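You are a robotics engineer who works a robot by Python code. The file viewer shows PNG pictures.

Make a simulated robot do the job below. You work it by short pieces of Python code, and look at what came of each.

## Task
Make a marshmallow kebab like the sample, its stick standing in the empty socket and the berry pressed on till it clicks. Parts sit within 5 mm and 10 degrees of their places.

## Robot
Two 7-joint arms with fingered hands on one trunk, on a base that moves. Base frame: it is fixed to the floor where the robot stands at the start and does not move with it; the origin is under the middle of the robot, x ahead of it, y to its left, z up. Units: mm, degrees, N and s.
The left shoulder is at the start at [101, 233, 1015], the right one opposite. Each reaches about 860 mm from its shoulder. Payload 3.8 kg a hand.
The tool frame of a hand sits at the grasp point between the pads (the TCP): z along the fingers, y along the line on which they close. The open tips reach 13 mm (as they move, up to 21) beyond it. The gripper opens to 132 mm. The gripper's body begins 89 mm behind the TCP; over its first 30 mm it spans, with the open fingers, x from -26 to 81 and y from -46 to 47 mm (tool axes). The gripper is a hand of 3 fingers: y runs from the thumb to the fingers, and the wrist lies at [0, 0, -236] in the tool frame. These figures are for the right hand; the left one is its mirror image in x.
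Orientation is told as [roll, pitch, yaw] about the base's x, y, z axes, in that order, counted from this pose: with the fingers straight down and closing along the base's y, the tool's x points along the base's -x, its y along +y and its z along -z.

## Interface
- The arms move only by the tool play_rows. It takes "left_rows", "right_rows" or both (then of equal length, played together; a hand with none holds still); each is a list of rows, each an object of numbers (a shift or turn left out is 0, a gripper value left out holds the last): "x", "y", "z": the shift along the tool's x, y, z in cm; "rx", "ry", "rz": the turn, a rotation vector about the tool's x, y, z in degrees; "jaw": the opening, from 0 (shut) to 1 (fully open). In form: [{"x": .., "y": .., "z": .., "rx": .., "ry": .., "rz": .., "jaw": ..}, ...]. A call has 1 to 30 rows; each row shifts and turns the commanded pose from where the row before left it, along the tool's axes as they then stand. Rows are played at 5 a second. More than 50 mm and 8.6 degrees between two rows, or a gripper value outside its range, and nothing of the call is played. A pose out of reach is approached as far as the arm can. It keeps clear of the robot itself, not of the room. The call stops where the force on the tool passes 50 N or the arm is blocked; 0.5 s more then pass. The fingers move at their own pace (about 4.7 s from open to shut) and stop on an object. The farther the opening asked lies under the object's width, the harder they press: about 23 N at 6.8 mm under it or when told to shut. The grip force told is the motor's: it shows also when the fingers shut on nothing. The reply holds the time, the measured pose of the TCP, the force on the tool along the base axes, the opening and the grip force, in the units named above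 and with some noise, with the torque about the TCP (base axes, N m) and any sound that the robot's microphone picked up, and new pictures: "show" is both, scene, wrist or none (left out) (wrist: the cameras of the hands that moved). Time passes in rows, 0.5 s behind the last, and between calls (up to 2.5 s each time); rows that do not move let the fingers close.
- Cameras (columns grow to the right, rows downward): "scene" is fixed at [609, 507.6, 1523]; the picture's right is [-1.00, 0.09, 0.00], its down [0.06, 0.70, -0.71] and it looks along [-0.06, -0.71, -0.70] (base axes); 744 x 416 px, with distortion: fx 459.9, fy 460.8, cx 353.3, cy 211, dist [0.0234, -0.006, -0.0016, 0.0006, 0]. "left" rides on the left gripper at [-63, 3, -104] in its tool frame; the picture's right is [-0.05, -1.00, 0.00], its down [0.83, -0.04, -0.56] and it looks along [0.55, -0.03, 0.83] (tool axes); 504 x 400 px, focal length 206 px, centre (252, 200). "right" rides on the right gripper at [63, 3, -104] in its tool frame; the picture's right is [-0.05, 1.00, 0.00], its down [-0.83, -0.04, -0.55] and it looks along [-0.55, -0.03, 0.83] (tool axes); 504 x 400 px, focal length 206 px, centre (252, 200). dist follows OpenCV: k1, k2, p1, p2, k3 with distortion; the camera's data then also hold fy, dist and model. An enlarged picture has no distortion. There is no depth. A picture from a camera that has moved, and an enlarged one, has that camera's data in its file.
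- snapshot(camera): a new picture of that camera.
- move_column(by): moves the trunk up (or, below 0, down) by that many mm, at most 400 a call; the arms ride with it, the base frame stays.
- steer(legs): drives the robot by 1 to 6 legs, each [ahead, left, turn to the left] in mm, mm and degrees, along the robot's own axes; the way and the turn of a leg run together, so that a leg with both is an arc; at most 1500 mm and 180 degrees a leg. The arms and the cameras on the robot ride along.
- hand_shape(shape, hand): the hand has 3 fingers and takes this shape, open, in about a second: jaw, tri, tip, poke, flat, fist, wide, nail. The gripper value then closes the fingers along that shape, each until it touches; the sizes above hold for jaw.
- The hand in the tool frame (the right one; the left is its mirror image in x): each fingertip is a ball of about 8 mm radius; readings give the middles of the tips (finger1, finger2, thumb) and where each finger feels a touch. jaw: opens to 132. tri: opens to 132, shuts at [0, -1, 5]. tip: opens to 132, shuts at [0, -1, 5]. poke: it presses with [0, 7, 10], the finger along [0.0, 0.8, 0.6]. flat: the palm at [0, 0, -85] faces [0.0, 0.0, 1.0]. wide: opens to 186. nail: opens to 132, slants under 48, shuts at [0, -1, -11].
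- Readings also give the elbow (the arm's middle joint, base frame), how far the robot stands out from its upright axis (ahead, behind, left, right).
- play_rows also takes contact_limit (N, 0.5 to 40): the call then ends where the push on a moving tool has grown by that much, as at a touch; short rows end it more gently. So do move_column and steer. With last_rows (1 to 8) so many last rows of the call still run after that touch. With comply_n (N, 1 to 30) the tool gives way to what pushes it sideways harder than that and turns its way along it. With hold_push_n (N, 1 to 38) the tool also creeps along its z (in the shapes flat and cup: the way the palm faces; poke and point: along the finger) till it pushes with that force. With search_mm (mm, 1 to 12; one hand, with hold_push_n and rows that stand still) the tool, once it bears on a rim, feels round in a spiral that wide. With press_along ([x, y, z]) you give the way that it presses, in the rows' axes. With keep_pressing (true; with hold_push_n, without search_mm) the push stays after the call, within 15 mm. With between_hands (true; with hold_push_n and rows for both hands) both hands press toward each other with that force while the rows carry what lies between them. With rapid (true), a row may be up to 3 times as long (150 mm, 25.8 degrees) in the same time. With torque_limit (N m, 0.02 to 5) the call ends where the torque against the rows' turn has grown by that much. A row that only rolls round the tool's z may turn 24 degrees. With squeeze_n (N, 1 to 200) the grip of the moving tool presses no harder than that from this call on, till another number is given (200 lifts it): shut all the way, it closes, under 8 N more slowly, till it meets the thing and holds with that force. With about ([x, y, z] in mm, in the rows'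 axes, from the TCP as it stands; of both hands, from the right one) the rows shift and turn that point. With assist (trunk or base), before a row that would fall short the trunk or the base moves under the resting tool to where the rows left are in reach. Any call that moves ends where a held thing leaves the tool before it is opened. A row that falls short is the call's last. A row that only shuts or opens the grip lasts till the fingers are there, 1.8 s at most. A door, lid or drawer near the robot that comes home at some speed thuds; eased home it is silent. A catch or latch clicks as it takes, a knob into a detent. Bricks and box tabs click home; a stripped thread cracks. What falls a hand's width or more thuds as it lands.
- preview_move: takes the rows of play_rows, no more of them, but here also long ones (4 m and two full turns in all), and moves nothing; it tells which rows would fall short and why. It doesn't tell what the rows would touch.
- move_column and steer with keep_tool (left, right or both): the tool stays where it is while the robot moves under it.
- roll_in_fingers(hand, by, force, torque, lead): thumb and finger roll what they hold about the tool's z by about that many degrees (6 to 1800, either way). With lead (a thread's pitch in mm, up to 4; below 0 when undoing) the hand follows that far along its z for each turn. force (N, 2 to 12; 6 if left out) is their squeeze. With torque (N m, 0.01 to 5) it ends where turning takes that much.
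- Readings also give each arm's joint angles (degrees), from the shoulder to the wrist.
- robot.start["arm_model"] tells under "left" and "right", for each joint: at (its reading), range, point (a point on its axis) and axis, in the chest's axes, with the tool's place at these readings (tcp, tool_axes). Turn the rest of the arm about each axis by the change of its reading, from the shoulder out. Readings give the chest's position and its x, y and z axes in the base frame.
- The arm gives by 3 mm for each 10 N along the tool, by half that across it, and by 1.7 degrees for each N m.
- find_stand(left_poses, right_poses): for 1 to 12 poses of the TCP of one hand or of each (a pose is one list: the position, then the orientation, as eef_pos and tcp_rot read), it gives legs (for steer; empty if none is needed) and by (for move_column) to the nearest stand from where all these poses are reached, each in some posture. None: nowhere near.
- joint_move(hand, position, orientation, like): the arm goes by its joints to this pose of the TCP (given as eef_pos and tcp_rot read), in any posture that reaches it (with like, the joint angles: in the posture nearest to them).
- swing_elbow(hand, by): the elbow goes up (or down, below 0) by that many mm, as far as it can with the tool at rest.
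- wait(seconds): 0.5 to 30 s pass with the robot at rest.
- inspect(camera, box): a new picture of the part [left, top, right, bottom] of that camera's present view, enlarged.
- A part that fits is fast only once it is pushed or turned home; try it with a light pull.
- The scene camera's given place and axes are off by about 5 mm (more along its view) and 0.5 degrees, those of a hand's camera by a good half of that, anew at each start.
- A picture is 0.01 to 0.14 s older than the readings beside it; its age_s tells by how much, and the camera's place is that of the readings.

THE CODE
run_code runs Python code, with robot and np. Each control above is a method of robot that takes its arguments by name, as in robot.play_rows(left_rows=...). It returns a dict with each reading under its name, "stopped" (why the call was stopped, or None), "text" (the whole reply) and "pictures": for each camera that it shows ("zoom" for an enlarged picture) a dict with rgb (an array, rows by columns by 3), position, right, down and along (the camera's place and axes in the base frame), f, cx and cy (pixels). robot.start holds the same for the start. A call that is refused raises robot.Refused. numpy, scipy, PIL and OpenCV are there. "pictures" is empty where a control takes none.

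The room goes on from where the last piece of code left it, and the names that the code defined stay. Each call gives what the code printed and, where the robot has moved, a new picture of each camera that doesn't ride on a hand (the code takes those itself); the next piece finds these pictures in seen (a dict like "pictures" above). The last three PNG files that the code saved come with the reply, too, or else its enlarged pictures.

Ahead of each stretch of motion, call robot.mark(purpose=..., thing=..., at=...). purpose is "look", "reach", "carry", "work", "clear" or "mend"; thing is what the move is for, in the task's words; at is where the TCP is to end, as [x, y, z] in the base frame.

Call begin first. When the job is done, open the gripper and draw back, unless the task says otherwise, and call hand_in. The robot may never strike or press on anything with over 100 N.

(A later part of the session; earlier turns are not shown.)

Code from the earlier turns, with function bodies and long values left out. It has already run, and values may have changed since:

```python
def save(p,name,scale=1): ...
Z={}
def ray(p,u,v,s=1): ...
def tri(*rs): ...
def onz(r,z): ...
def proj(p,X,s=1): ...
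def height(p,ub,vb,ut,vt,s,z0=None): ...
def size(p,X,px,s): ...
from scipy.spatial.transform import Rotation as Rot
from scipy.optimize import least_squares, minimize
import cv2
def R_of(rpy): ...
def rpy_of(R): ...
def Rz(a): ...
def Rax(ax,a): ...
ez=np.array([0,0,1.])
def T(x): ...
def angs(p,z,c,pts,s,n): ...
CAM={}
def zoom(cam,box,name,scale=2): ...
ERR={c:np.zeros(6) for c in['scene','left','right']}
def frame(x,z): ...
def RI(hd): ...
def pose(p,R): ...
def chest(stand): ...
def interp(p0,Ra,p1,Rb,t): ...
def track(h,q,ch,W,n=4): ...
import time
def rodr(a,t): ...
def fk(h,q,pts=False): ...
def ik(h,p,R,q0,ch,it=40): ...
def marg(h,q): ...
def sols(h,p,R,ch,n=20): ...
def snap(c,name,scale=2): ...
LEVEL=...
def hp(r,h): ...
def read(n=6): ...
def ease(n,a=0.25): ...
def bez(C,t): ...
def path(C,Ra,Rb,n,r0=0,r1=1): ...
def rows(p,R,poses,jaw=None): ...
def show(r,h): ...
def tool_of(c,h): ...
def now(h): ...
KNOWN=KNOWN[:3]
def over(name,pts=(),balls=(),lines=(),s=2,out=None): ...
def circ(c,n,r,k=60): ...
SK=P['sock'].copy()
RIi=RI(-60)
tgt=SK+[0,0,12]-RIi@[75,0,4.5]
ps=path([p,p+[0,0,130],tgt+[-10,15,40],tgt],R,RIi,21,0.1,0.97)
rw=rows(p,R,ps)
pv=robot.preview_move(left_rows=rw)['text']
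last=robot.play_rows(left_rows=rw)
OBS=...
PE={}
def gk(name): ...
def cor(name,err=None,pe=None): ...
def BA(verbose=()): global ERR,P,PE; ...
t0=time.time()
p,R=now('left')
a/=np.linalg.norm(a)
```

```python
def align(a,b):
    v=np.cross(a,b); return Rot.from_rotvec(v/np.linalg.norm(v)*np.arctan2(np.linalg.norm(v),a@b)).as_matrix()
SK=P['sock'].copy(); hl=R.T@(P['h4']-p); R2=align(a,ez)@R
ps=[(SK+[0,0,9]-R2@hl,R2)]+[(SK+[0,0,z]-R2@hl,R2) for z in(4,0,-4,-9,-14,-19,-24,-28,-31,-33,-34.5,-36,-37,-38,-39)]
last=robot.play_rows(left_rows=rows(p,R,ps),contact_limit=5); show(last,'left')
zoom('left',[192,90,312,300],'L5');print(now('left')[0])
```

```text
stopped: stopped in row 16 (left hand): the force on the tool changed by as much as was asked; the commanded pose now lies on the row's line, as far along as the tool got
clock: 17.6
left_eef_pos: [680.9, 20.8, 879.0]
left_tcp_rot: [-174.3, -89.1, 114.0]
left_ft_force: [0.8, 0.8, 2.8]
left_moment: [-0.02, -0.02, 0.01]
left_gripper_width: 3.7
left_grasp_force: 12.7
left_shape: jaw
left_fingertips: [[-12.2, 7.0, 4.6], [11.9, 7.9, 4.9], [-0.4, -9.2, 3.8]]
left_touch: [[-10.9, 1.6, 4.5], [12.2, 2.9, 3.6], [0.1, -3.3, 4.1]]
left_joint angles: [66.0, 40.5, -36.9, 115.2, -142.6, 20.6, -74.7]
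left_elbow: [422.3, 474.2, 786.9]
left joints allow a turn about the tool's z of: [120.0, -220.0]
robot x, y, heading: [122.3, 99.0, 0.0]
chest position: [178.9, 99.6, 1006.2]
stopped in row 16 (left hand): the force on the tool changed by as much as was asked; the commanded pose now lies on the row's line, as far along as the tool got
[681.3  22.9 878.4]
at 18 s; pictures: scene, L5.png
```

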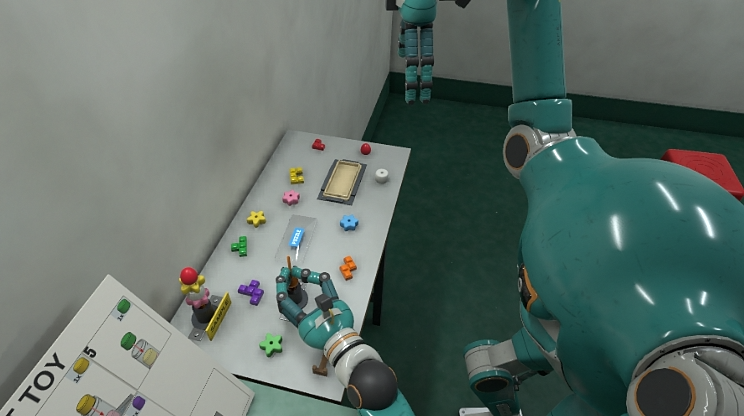

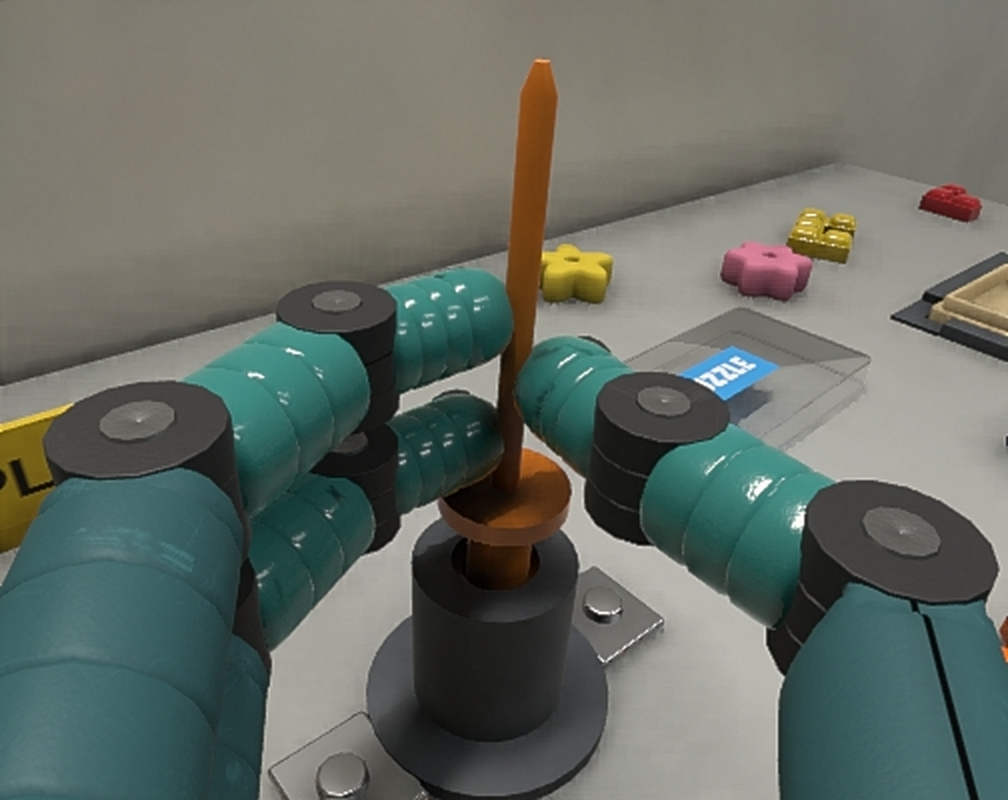

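```python
def hsv(name): return cv2.cvtColor(Z[name]['rgb'],cv2.COLOR_RGB2HSV).astype(int)
def mask(name,c):
    H,S,V=np.moveaxis(hsv(name),-1,0)
    if c=='yellow': return (H>18)&(H<35)&(S>110)
    if c=='pink': return (H>155)&(H<177)&(S>55)&(S<165)
    if c=='red': return ((H>170)|(H<6))&(S>150)
def outline(n,ro,ri,yaw,k=120,pw=1.0):
    f=np.linspace(0,2*np.pi,k+1); r=ri+(ro-ri)*((1+np.cos(n*f))/2)**pw; f=f+np.radians(yaw)
    return np.stack([r*np.cos(f),r*np.sin(f),0*f],1)
def sil(p,rings):
    im=np.zeros(p['rgb'].shape[:2],np.uint8); U=[np.round(proj(p,r)*16).astype(np.int32) for r in rings]
    for u in U: cv2.fillPoly(im,[u],1,8,4)
    return im>0
def star_rings(c,n,ro,ri,yaw,h=16,R=np.eye(3)):
    out=[]
    for z in np.linspace(-h/2,h/2,25):
        d=max(0,abs(z)-(h/2-3)); s=3-np.sqrt(max(0,9-d*d))
        out.append(np.array(c)+(outline(n,ro-s,ri-s,yaw)+[0,0,z])@R.T)
    return out
def fitstar(name,col,c,n,yaw,ro=21,ri=14,occ=None,free=True):
    p=cor(name); m=mask(name,col); c=np.array(c,float)
    roi=sil(p,[circ(c+[0,0,z],ez,27) for z in(-10,-5,0,5,10)])
    if occ is not None: roi&=~sil(p,occ)
    side=np.cross(c-p['position'],ez);side/=np.linalg.norm(side);up=np.cross(side,c-p['position']);up/=np.linalg.norm(up)
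    def mk(x): return star_rings(c+side*x[1]+up*x[2],n,ro+x[3]*free,ri+x[4]*free,x[0])
    def f(x): return ((sil(p,mk(x))^m)&roi).sum()/max(1,(m&roi).sum())
    if yaw is None: yaw=min(np.arange(0,360/n,3),key=lambda y:f([y,0,0,0,0]))
    x0=np.array([yaw,0,0,0,0.]); s=minimize(f,x0,method='Nelder-Mead',options=dict(initial_simplex=np.vstack([x0,x0+np.diag([4,1,1,1,1])]),maxfev=250))
    print(name,col,np.round(s.x,1),round(s.fun,3)); return s.x,mk(s.x)
for nm in['zd','R1c','L5']:
    fitstar(nm,'pink',P['pink']-[0,0,8],6,17); fitstar(nm,'yellow',P['yellow']-[0,0,8],5,16,ri=12)
SA=np.array([840.4,42.7,0])
for nm in['s','L4b','R1a']:
    x,r1=fitstar(nm,'pink',SA+[0,0,865.5],6,None,ro=20.5,ri=15,occ=[circ(SA+[0,0,z],ez,16 if z<897 else 23) for z in range(874,940,3)])
    x,r2=fitstar(nm,'yellow',SA+[0,0,905.5],5,None,ri=12,occ=[circ(SA+[0,0,z],ez,14) for z in range(915,940,3)])
    over(nm,[],[],[r1[4],r1[20],r2[4],r2[20]])
```

```text
zd pink [18.  -0.7  0.5 -1.5  0.3] 0.013
zd yellow [16.   0.1  0.7 -0.7 -0.9] 0.029
R1c pink [18.6  0.1  0.6 -1.8  0.2] 0.015
R1c yellow [16.5  0.4  0.4 -1.5 -0.6] 0.041
L5 pink [21.   1.2 -0.9 -2.   0.7] 0.071
L5 yellow [18.6  3.7 -1.4 -5.   1.4] 0.092
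s pink [30.4 -0.2  2.2 -0.6 -1.2] 0.085
s yellow [54.8 -0.1  2.  -0.5 -0.6] 0.03
L4b pink [30.3  0.6  2.6 -0.9 -2.3] 0.095
L4b yellow [54.9  0.3  2.  -0.3 -1.7] 0.026
R1a pink [31.   0.6  2.3 -1.  -2.5] 0.044
R1a yellow [55.6  0.4  2.2 -0.5 -1.6] 0.034
at 18 s; pictures: s_o.png, L4b_o.png, R1a_o.png
```

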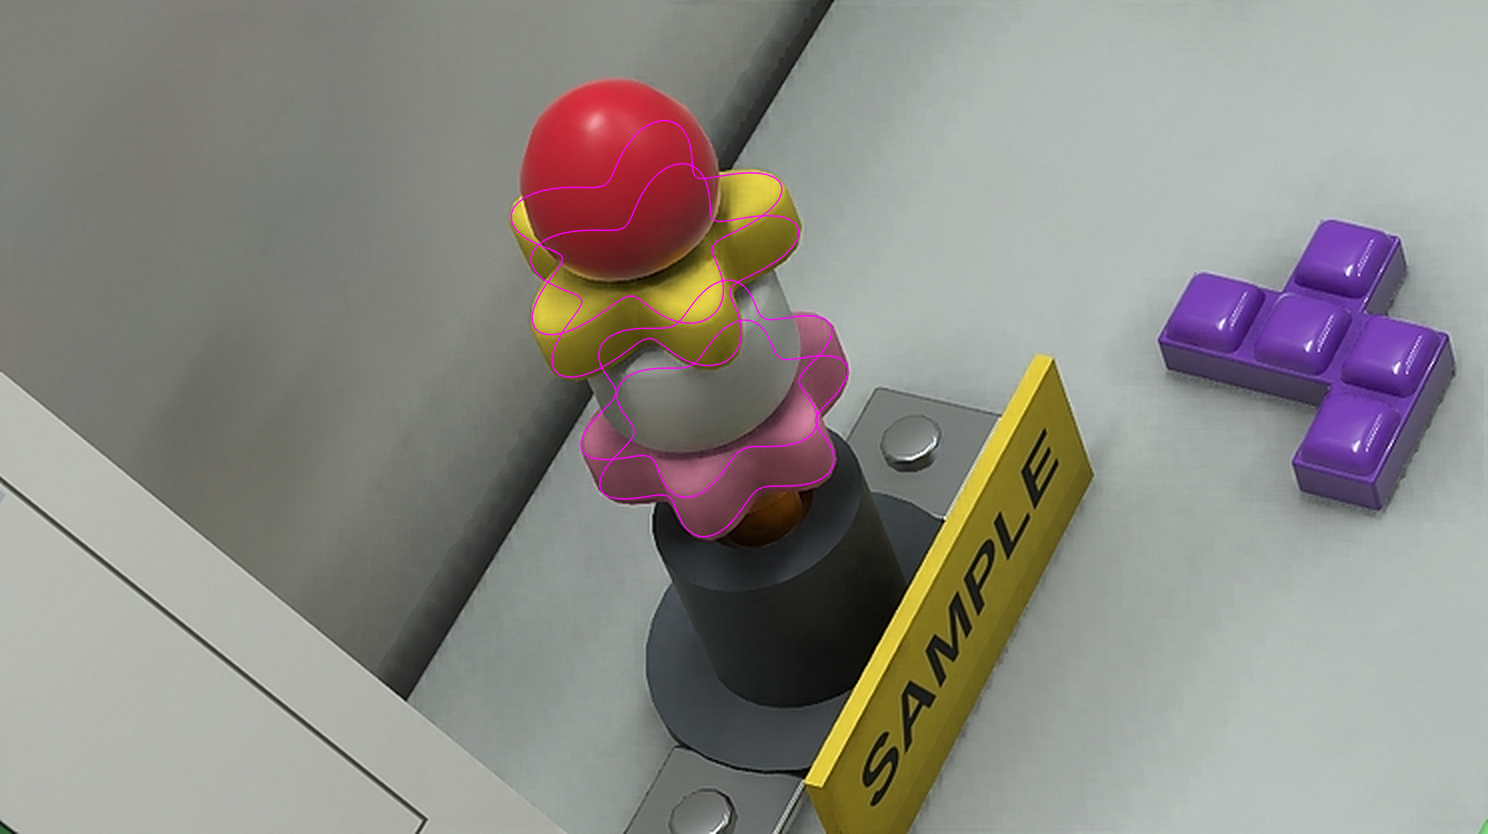

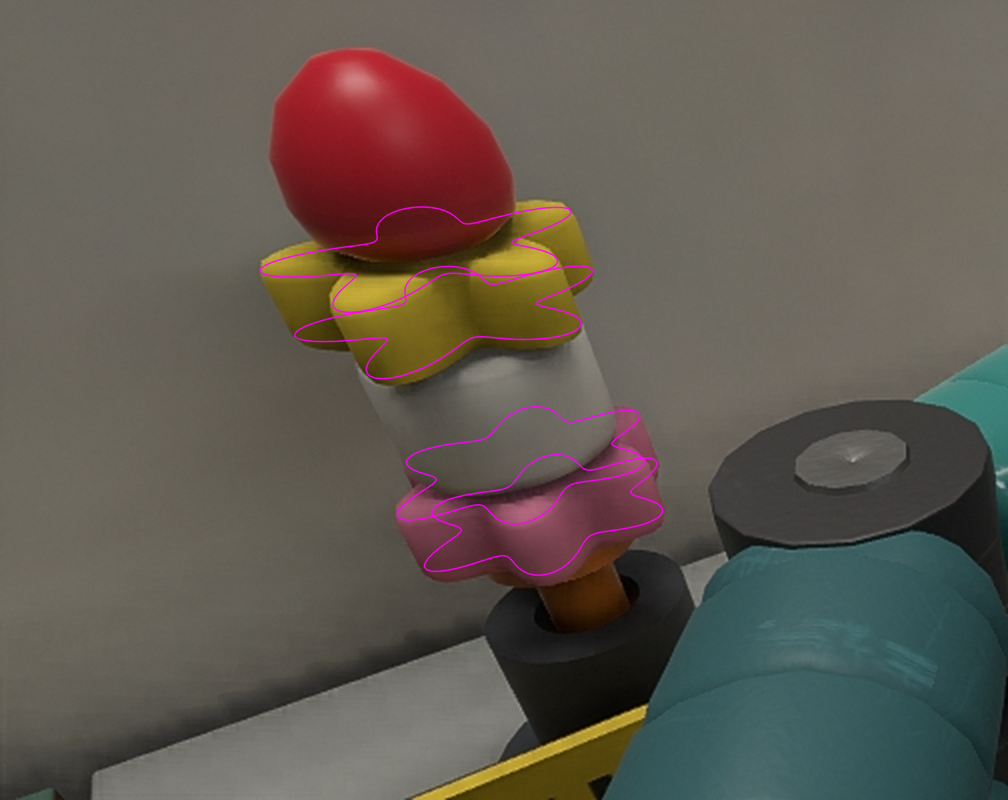

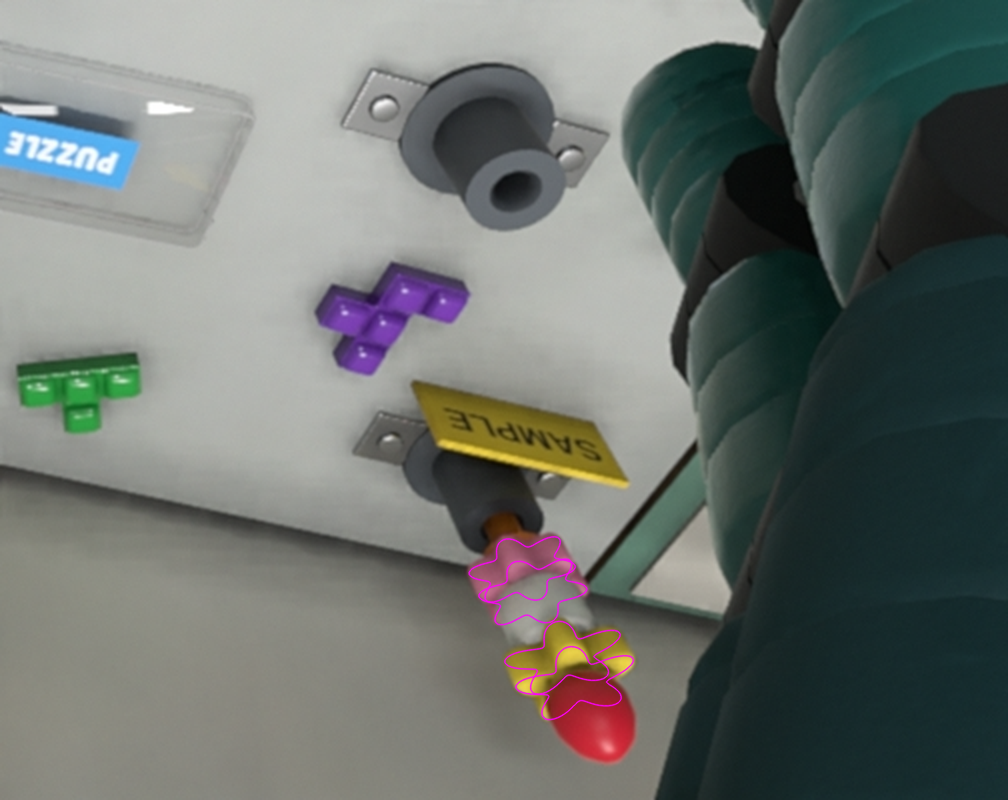

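```python
c0=onz(ray(cor('rh'),412,668,2),0);print('wall corner',T(c0), 'wall',T(onz(ray(cor('rh'),348,830,2),0)))
def RD(y): return R_of([0,0,y])
PK=np.array([692.5,-249.7,813.]);WH=np.array([480.3,-300.3,818.]);YE=np.array([766,-190.5,813.]);BE=np.array([507.5,-406,816.])
top=np.array([SK[0],SK[1],955.]);up=np.array([0,0,50.])
p,R=now('right')
seq=[(PK+up,RD(-12)),(PK,RD(-12)),(PK+up*2,RD(-12)),(top,RD(0)),(top-[0,0,85],RD(0)),(top,RD(0)),(WH+up,RD(0)),(WH,RD(0)),(WH+2*up,RD(0)),(top,RD(15)),(top-[0,0,60],RD(15)),(top,RD(15)),(YE+up,RD(-2)),(YE,RD(-2)),(top,RD(37)),(BE+up,RD(0)),(BE,RD(0))]
print(robot.preview_move(right_rows=rows(p,R,seq))['text'])
ch=(np.array(last['chest position']),np.array(last['chest axes']).T)
for nm,k in [('pink',0),('top',3),('white',7),('berry',16)]:
    print(nm)
    for q in sols('right',*seq[k],ch,30)[:6]: print('   ',np.round(q),round(marg('right',q)),np.round(ch[0]+ch[1]@fk('right',q,True)[2][3][0]))
pl_,Rl=now('left')
print(robot.preview_move(left_rows=rows(pl_,Rl,[(pl_-Rl[:,2]*125+[0,0,12],Rl)]))['text'])
```

```text
wall corner [  846.8 -1826.2     0. ] wall [  847.  -1626.4     0. ]
right hand would fall short: row 4, 5, 6, 7, 10, 11, 12, 13, 14, 15, 16 (row 4: joint 2 at its end (1 is at the shoulder); short by 171.0 mm and 8.0 degrees; another posture of the arm reaches the last pose; with assist the robot looks for a place from which the rows are in reach)
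right fingertips at the last pose, as now bent (base frame): [[496.0, -332.0, 811.0], [520.0, -332.0, 811.0], [508.0, -481.0, 812.0]]
pink
    [131.  84. -94.  88. -74.  88. 132.] 27 [ 422. -376. 1103.]
    [129.  84. -92.  88. 106. -89. -47.] 26 [ 422. -377. 1099.]
    [143.   3. 111.  88.  76.  89.  43.] 26 [ 514.  -10. 1098.]
    [-34. 140.  62.  76. -62.  81. 125.] 7 [ 410. -342. 1130.]
top
    [145.  53. -90.  80. 115. -94. -32.] 21 [ 505. -219. 1157.]
    [143.  53. -88.  80. -66.  95. 149.] 20 [ 506. -220. 1153.]
    [ 162.  -20.  120.   80. -108. -100. -114.] 3 [ 406.  112. 1132.]
    [160. -21. 117.  80.  74. 101.  65.] 2 [ 408.  114. 1124.]
white
    [-22.  98.  60. 126. -80.  89. 128.] 18 [ 228. -460. 1054.]
    [-22.  97.  59. 126. 100. -89. -52.] 18 [ 228. -460. 1053.]
    [ 86. 125. -59. 132. -72.  73. 123.] 12 [ 224. -433. 1133.]
    [140.   2. 107. 132.  80.  83. -12.] 12 [ 516.   -5. 1083.]
    [132.  -0. 100. 132. -97. -93. 166.] 6 [ 523.   -5. 1037.]
berry
    [136.  21. 107. 113.  79.  82. -12.] 31 [ 541. -111. 1087.]
    [-27.  95.  60. 107. -81.  90. 106.] 25 [ 214. -462. 1050.]
    [-27.  95.  60. 107.  99. -90. -74.] 25 [ 214. -462. 1050.]
    [112. 124. -88. 113. -76.  79. 103.] 23 [ 215. -445. 1101.]
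    [ 96. 124. -75. 113. 108. -75. -78.] 23 [ 218. -439. 1118.]
    [ 79. 126. -62. 112. -68.  71. 100.] 21 [ 222. -430. 1139.]
every row is in reach
left fingertips at the last pose, as now bent (base frame): [[628.0, 129.0, 901.0], [628.0, 129.0, 877.0], [612.0, 122.0, 889.0]]
at 18 s; pictures: scene
```

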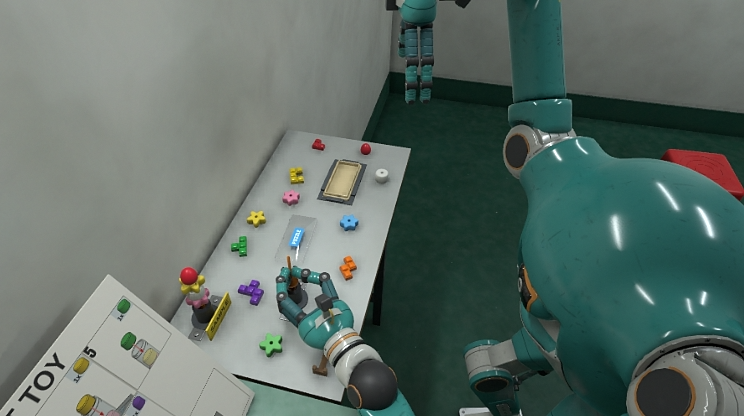

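```python
pl_,Rl=now('left'); back=pl_-Rl[:,2]*125+[0,0,12]
robot.mark(purpose='clear',thing='stick',at=[float(v) for v in back])
last=robot.play_rows(left_rows=[{'jaw':0.2}]+rows(pl_,Rl,path([pl_,back],Rl,Rl,7))); show(last,'left')
snap('left','L6'); 
q0=np.array(last['right_joint angles']); q1,e=ik('right',PK+[0,0,130],RD(-11.7),[131,84,-94,88,-74,88,132],ch);print(q1,e)
for t in np.linspace(0,1,9):
    a,b,J=fk('right',q0*(1-t)+q1*t,True); print(T(ch[0]+ch[1]@a),T(ch[0]+ch[1]@J[5][0]),rpy_of(ch[1]@b))
```

```text
stopped: None
clock: 20.4
left_eef_pos: [619.2, 132.3, 889.1]
left_tcp_rot: [-175.1, -89.3, 115.0]
left_ft_force: [-0.4, 0.7, 0.7]
left_moment: [0.01, -0.02, 0.0]
left_gripper_width: 27.7
left_grasp_force: 0.1
left_shape: jaw
left_fingertips: [[-12.7, 21.3, 5.2], [12.4, 21.1, 5.1], [0.1, -21.5, 3.8]]
left_joint angles: [50.2, 62.0, -27.4, 132.0, -134.9, 12.7, -72.9]
left_elbow: [349.0, 589.1, 834.0]
left joints allow a turn about the tool's z of: [130.0, -310.0]
robot x, y, heading: [122.3, 99.0, 0.0]
chest position: [179.0, 99.5, 1006.3]
[141.3  82.7 -95.8  81.8 -70.2  97.  129.9] 4.1382633578908315e-13
[ 495.   -21.1 1141.6] [ 494.7  -21.4 1377.9] [ 0.  -0.1  0.1]
[ 533.3  -74.3 1133.5] [ 525.7 -109.3 1367. ] [ 8.  -3.4 -9.1]
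[ 570.2 -112.8 1106.4] [ 561.9 -175.5 1334. ] [ 15.2  -3.1 -15.7]
[ 606.4 -129.  1066.8] [ 603.9 -210.6 1288.5] [ 20.2  -0.7 -19.3]
[ 640.4 -121.6 1023.5] [ 648.2 -211.2 1242. ] [ 22.3   2.3 -20.1]
[669.9 -95.8 984.6] [ 688.4 -181.  1204.2] [ 21.2   4.5 -18.8]
[694.2 -60.9 955.7] [ 718.3 -128.7 1180.8] [ 17.    5.2 -16.5]
[715.  -27.5 940.6] [ 734.3  -66.  1172.9] [  9.8   3.8 -14. ]
[736.1  -4.2 943. ] [ 736.2   -4.2 1179.3] [  0.   -0.  -11.7]
at 20 s; pictures: scene, L6.png
```

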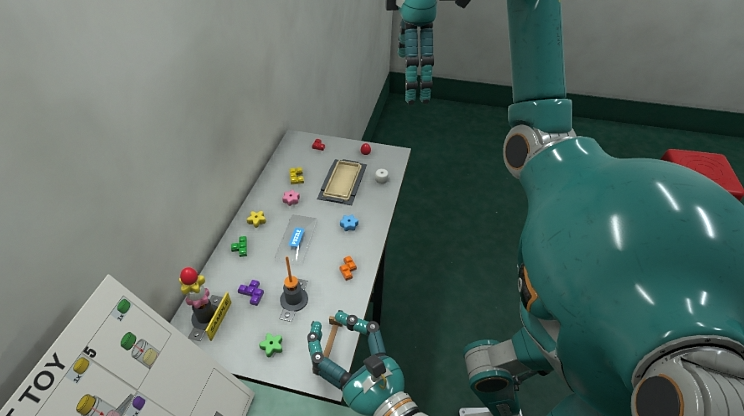

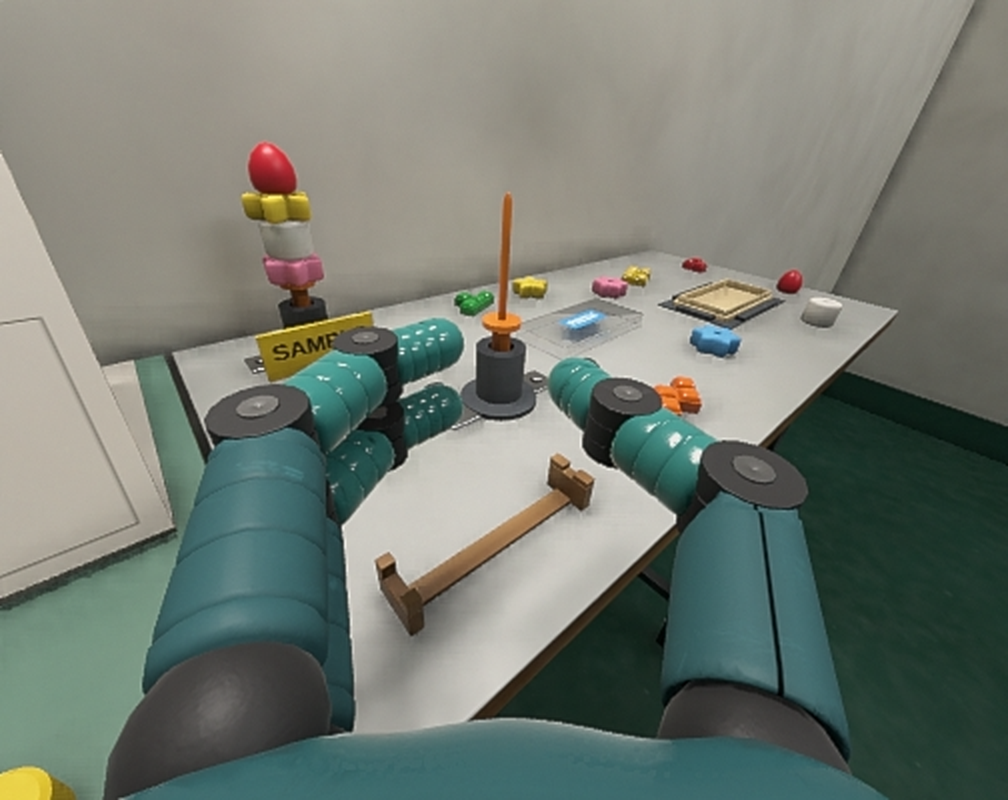

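```python
def L(v): return [float(x) for x in v]
robot.mark(purpose='reach',thing='pink marshmallow',at=L(PK))
last=robot.joint_move(hand='right',position=L(PK+[-15,-10,130]),orientation=[0,0,-11.7],like=L(q1)); show(last,'right')
p,R=now('right')
print(robot.preview_move(right_rows=rows(p,R,seq))['text'])
snap('right','R7');zoom('right',[210,90,350,210],'R7a');
```

```text
stopped: None
clock: 24.6
right_eef_pos: [679.1, -260.1, 943.0]
right_tcp_rot: [0.1, -0.1, -11.7]
right_ft_force: [-0.1, 0.1, -0.1]
right_moment: [-0.04, -0.05, 0.0]
right_gripper_width: 131.8
right_grasp_force: 0.1
right_shape: jaw
right_fingertips: [[12.5, 73.6, 4.5], [-12.2, 73.6, 4.9], [0.1, -74.3, 3.9]]
right_joint angles: [141.4, 86.0, -95.3, 85.4, -70.5, 97.4, 130.5]
right_elbow: [405.6, -375.1, 1131.1]
robot x, y, heading: [122.3, 99.0, 0.0]
chest position: [178.9, 99.5, 1006.5]
every row is in reach
right fingertips at the last pose, as now bent (base frame): [[496.0, -331.0, 811.0], [520.0, -331.0, 811.0], [509.0, -480.0, 812.0]]
at 25 s; pictures: scene, R7.png, R7a.png
```

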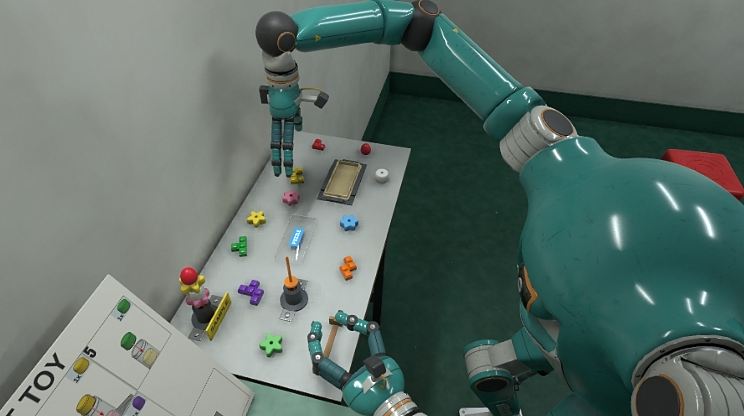

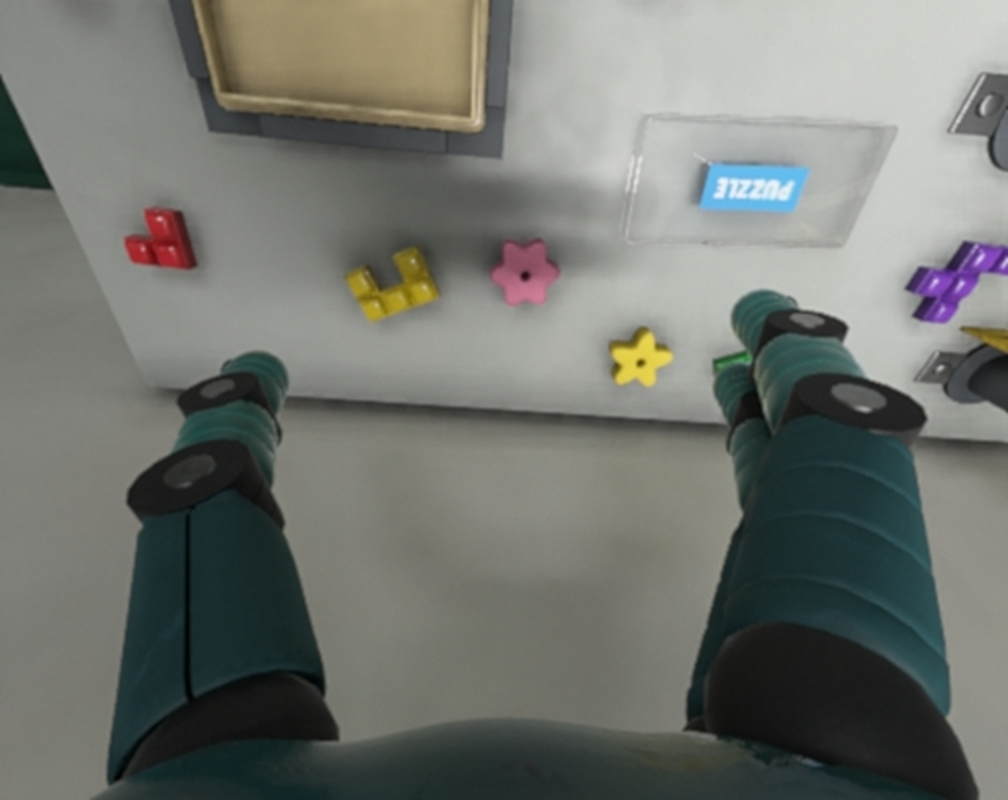

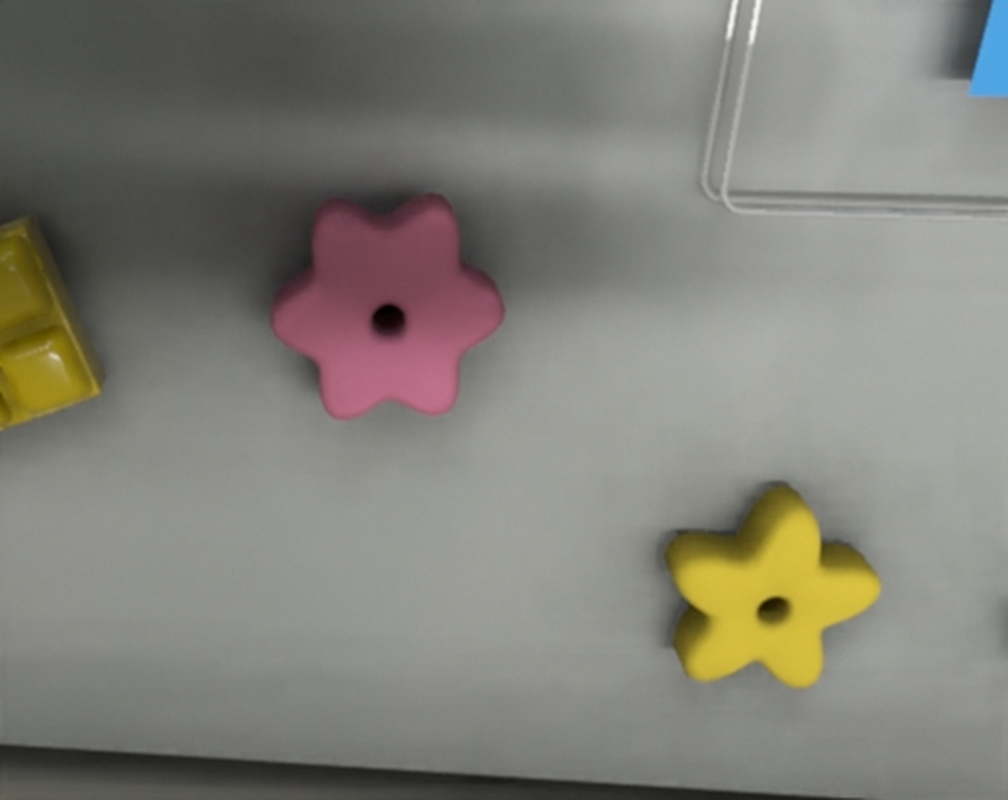

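```python
OBS=[o for o in OBS if (o[0],o[1]) not in[('sg1','s'),('tabC','L4')]]
OBS+=[('pink','R7a',389,321,2),('yellow','R7a',774,610,2),('tr2','R7',502,157,2),('tr4','R7',208,131,2),('bolt1','R7',988,104,2),('bolts1','R7',939,369,2)]
BA(['pink','yellow','white','berry','tr2','cn','tc','sock'])
zoom('left',[212,80,296,180],'L7');zoom('scene',[255,245,330,305],'S7')
x,_=fitstar('R7a','pink',P['pink']-[0,0,8],6,18); ypk=x[0]+60-90
x,_=fitstar('R7a','yellow',P['yellow']-[0,0,8],5,16,ri=12); yye=x[0]+72-90
Rp=RD(ypk); Gp=onz(ray(cor('R7a',None,{}),389,321,2),P['pink'][2]); print(Gp); Gp=Gp-Rp@[0,3,0]; Gp[2]=815.8
p,R=now('right')
pre=Gp+[0,0,18]
last=robot.play_rows(right_rows=rows(p,R,path([p,pre+[0,0,50],pre],R,Rp,14),jaw=0.32)); show(last,'right');print(pre)
zoom('right',[182,120,322,240],'R8');
```

```text
scene [-12.15, -5.71, -2.55, -1.25, 0.47, 0.4]
left [0.42, -2.87, -4.67, -0.41, -0.41, 0.9]
right [6.76, -0.77, -2.89, 0.07, -0.61, 0.85]
pink [ 684.7 -250.1  816.8]
yellow [ 758.6 -191.9  817. ]
white [ 471.7 -296.8  824.8]
berry [ 496.6 -403.7  811.5]
tr2 [ 626.8 -246.8  802.8]
cn [ 379.8 -408.8  800.2]
tc [610.  212.4 802.8]
sock [680.9  16.8 842.1]
big [('yellow', 'r2', [2.7, 0.7]), ('cf', 'r1', [-1.4, -2.5]), ('bolts1', 's', [0.6, -4.3]), ('tr4', 'be', [-2.9, 1.7]), ('tr4', 'r1', [-3.2, -1.0]), ('bolts1', 'R1a', [-4.0, 0.8]), ('sg1', 'R1a', [12.4, -1.0]), ('sg2', 's', [0.1, -2.0]), ('berry', 'L4c', [0.1, 3.0]), ('bolt2', 'L4', [2.1, 1.1]), ('sg1', 'R4', [11.2, -1.9]), ('pink', 'R7a', [-7.2, -5.8]), ('yellow', 'R7a', [-1.8, -4.3]), ('tr2', 'R7', [-4.3, -1.7]), ('tr4', 'R7', [16.7, 5.9]), ('bolt1', 'R7', [16.4, -9.6]), ('bolts1', 'R7', [20.4, 5.8])]
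R7a pink [17.3 -1.6  1.9 -1.1  0.6] 0.026
R7a yellow [15.5  0.5  2.1 -1.  -1. ] 0.022
[ 686.6 -245.8  816.8]
stopped: None
clock: 27.8
right_eef_pos: [686.4, -247.0, 833.6]
right_tcp_rot: [-0.1, 0.1, -12.4]
right_ft_force: [0.2, 0.2, -0.2]
right_moment: [0.0, 0.0, -0.03]
right_gripper_width: 42.4
right_grasp_force: 0.0
right_shape: jaw
right_fingertips: [[12.1, 28.7, 4.9], [-12.2, 29.1, 5.1], [0.2, -30.3, 4.1]]
right_joint angles: [129.7, 84.8, -96.9, 91.1, -74.3, 83.2, 134.2]
right_elbow: [420.3, -379.0, 1096.1]
right joints allow a turn about the tool's z of: [40.0, -300.0]
robot x, y, heading: [122.3, 99.0, 0.0]
chest position: [179.0, 99.5, 1006.5]
[ 685.9 -248.8  833.8]
at 28 s; pictures: scene, L7.png, S7.png, R8.png
```

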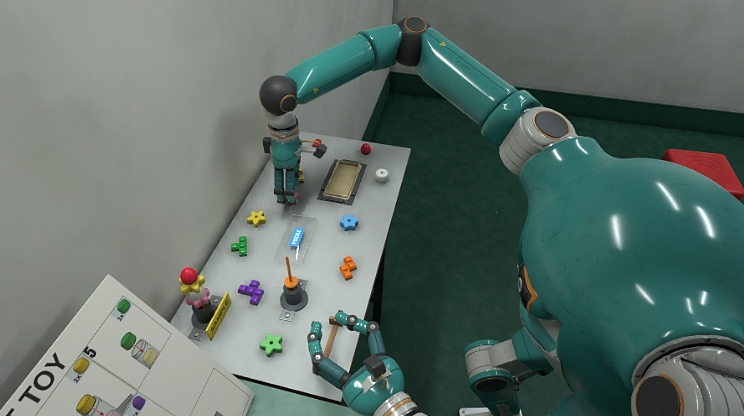

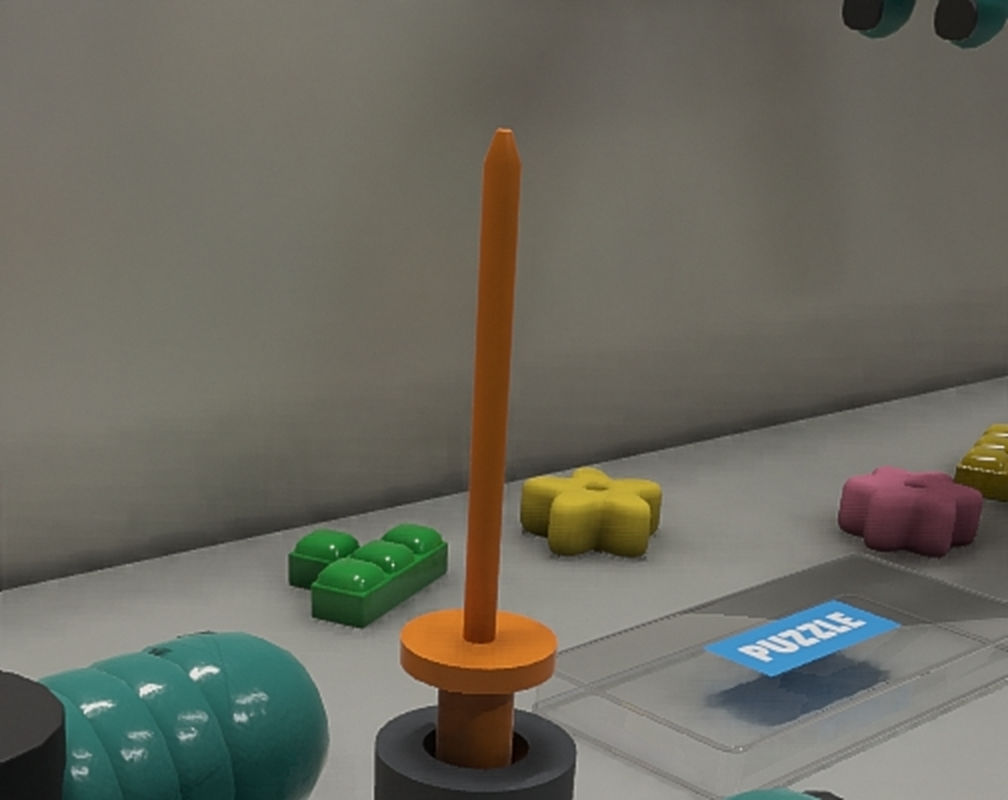

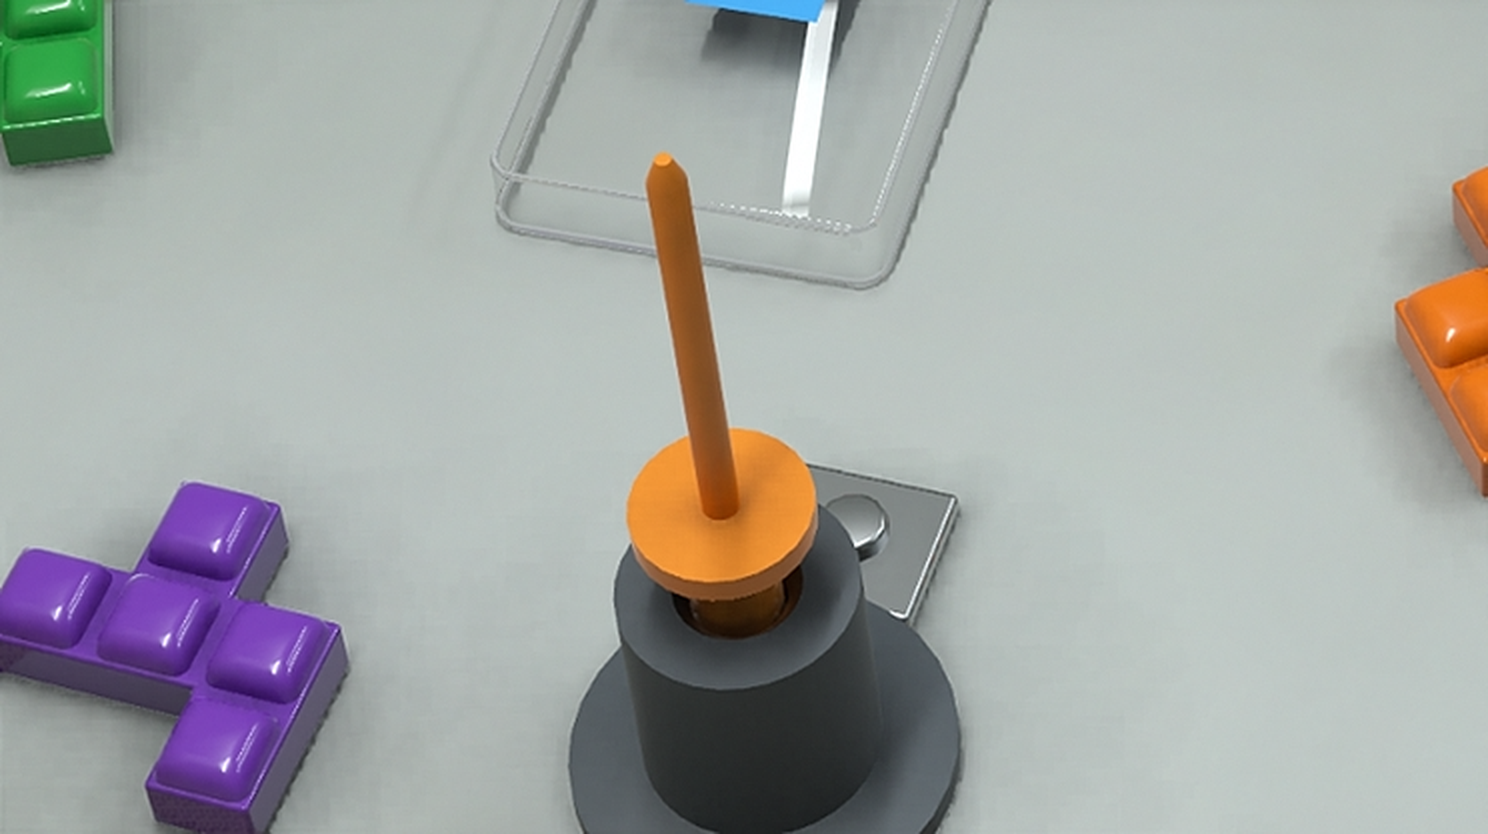

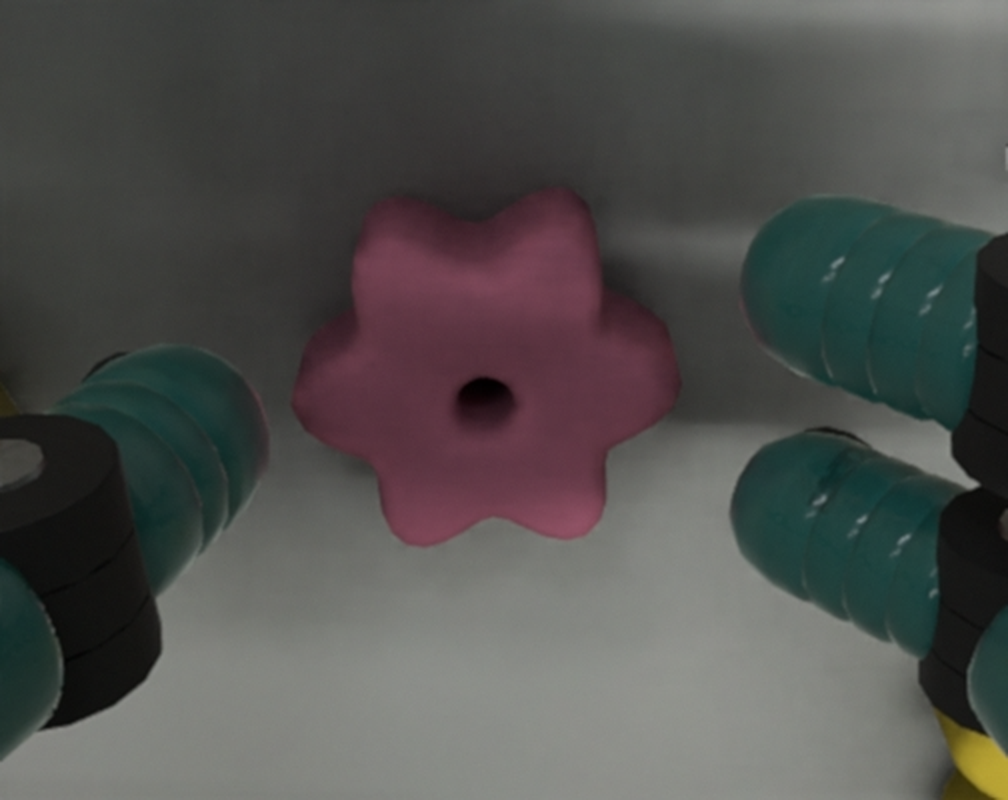

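```python
OBS=[o for o in OBS if o[0] not in('sg1','cf') and (o[0],o[1])!=('berry','L4c')]
OBS+=[('pink','R8',485,405,2),('pink','L7',917,483,2),('yellow','L7',597,488,2),('tip7','L7',505,129,2),('tip7','S7',663,160,2),('ct7','L7',479,638,2),('ct7','S7',721,504,2)]
p,R=now('right')
for t,uv in zip(last['right_fingertips'],[(833,286),(813,513),(175,437)]): KNOWN.append((p+R@t,'R8',*uv,2,0.5))
ERR={'scene':np.array([1.4,-1.05,-5.3,-0.93,-0.67,-0.04]),'left':np.array([-0.84,-1.77,-4.45,-0.02,0.11,0.23]),'right':np.array([0.31,1.9,1.77,-0.2,0.15,0.02])};PE={}
BA(True)
print(p,onz(ray(cor('R8',None,{}),485,405,2),P['pink'][2]))
over('R8',[P['pink']],[(k[0],7.5) for k in KNOWN[-3:]])
```

```text
scene [-2.71, -1.8, -5.3, -1.0, -0.38, 0.03]
left [-0.58, -1.92, -4.13, -0.02, 0.0, 0.36]
right [-0.47, 2.09, 0.92, -0.09, 0.18, 0.29]
left [ 496.5   73.7 1121. ] [0.06, 0.31, 0.08, -0.05, -0.01, 0.07]
left [570.5 223.3 949.3] [0.8, -0.45, -0.03, 0.08, 0.03, 0.03]
left [600.2  39.4 968.2] [0.11, 0.1, 0.01, 0.01, 0.04, -0.1]
left [ 620.1  174.4 1121. ] [-0.11, -0.16, -0.46, 0.01, 0.05, -0.01]
left [632.  112.5 991. ] [-0.36, -0.54, 0.61, 0.0, -0.07, 0.04]
right [ 271.5 -282.4 1243.4] [0.13, -0.38, -0.43, 0.05, 0.05, 0.11]
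right [ 396.3 -182.4 1244.3] [0.04, -0.31, 0.09, 0.03, -0.04, -0.06]
right [ 396.5 -182.3 1244.2] [0.23, -0.14, 0.09, 0.02, -0.07, -0.06]
right [ 615.4 -245.  1046.9] [0.93, 0.35, 0.39, -0.06, 0.21, 0.06]
right [ 625.7 -230.8  937.1] [0.4, 0.16, 0.02, -0.01, 0.03, 0.0]
berry [ 504.8 -406.3  811.8]
blue [ 566.3 -161.2  816.4]
bolt1 [671.4 -16.7 806.1]
bolt2 [696.   51.2 805.9]
bolts1 [829.2   7.2 805.7]
cn [ 388.2 -412.9  800.5]
col [624.8 121.4 820. ]
col4 [682.   16.8 904.1]
ct7 [684.2  17.5 858.6]
h4 [681.4  17.7 854.2]
hend [641.8 170.1 818.8]
pink [ 690.8 -250.2  816.7]
ra [618.9  69.3 819.4]
rb [596.5  77.3 819.7]
rc [650.4 157.9 819.5]
rd [627.9 165.8 819.7]
sberry [840.7  41.7 925.9]
sg2 [827.2  88.8 835.9]
sock [683.5  17.5 840.6]
tabA [657.5 -21.8 803.1]
tabB [679.3 -29.4 803.2]
tabC [687.6  64.2 803.4]
tc [609.4 213.2 800.5]
tip [601.1  54.  819.8]
tip4 [682.8  15.7 976.3]
tip7 [683.9  17.5 928.3]
tr1 [ 555.6 -220.8  802.5]
tr2 [ 632.8 -248.   802.5]
tr3 [ 506.9 -357.7  802.9]
tr4 [ 584.2 -385.3  802.8]
white [ 478.2 -299.9  824.5]
yellow [ 764.5 -191.3  816.2]
big [('col4', 'R4', [0.5, -2.4])]
[ 686.2 -247.9  833.6] [ 690.4 -250.6  816.7]
at 28 s; pictures: R8_o.png
```

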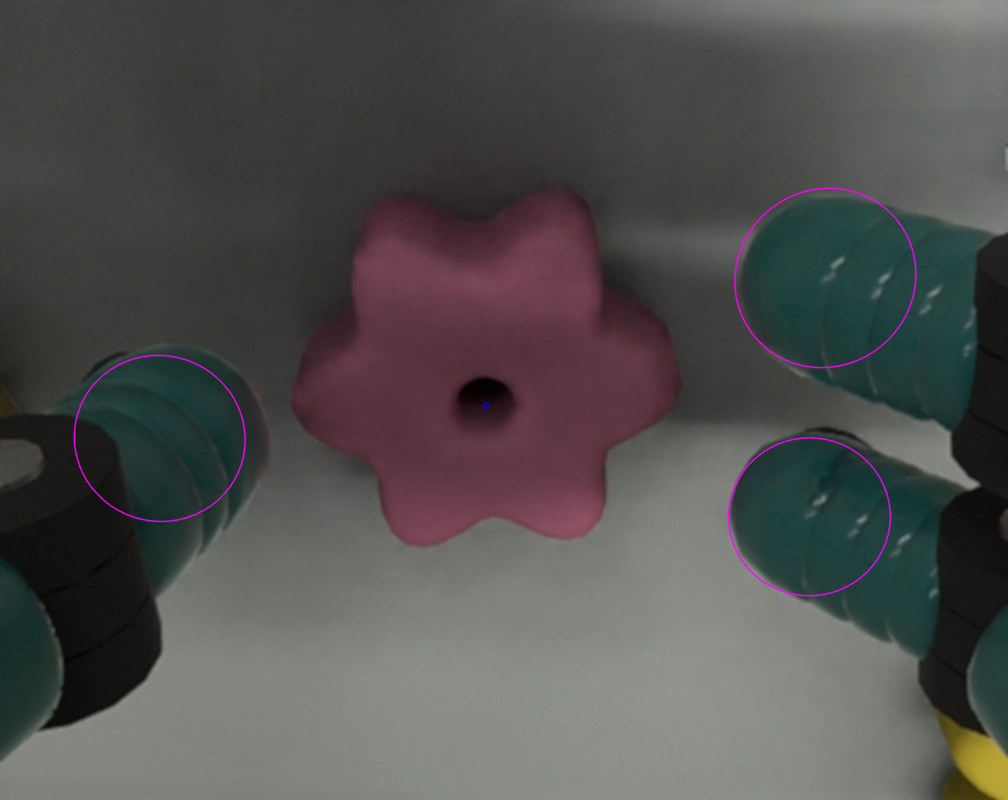

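```python
x,_=fitstar('R8','pink',P['pink']-[0,0,8],6,18); ypk=x[0]-30
Rp=RD(ypk); Gp=np.array([690.6,-250.4,815.2])-Rp@[0,3,0]
p,R=now('right')
last=robot.play_rows(right_rows=rows(p,R,path([p,Gp+[0,0,14],Gp+[0,0,10],Gp],R,Rp,5))+[{'jaw':0}],squeeze_n=10); show(last,'right');print(Gp)
zoom('right',[182,130,322,250],'R9');
```

```text
R8 pink [18.1  0.1  0.3 -1.3  0.3] 0.02
stopped: None
clock: 30.5
right_eef_pos: [691.2, -252.9, 814.5]
right_tcp_rot: [-0.1, 0.3, -11.9]
right_ft_force: [0.0, 0.4, 0.5]
right_moment: [-0.01, -0.03, -0.03]
right_gripper_width: 28.2
right_grasp_force: 10.4
right_shape: jaw
right_fingertips: [[12.1, 21.7, 4.2], [-12.0, 23.5, 5.0], [-0.1, -21.9, 3.9]]
right_touch: [[9.3, 16.6, 4.9], [-11.5, 17.7, 5.0], [-0.8, -16.6, 3.8]]
right_joint angles: [128.9, 84.0, -99.5, 89.8, -74.1, 80.4, 132.4]
right_elbow: [425.3, -378.5, 1095.6]
right joints allow a turn about the tool's z of: [40.0, -300.0]
robot x, y, heading: [122.3, 99.0, 0.0]
chest position: [178.9, 99.5, 1006.7]
[ 690.  -253.3  815.2]
at 31 s; pictures: scene, R9.png
```

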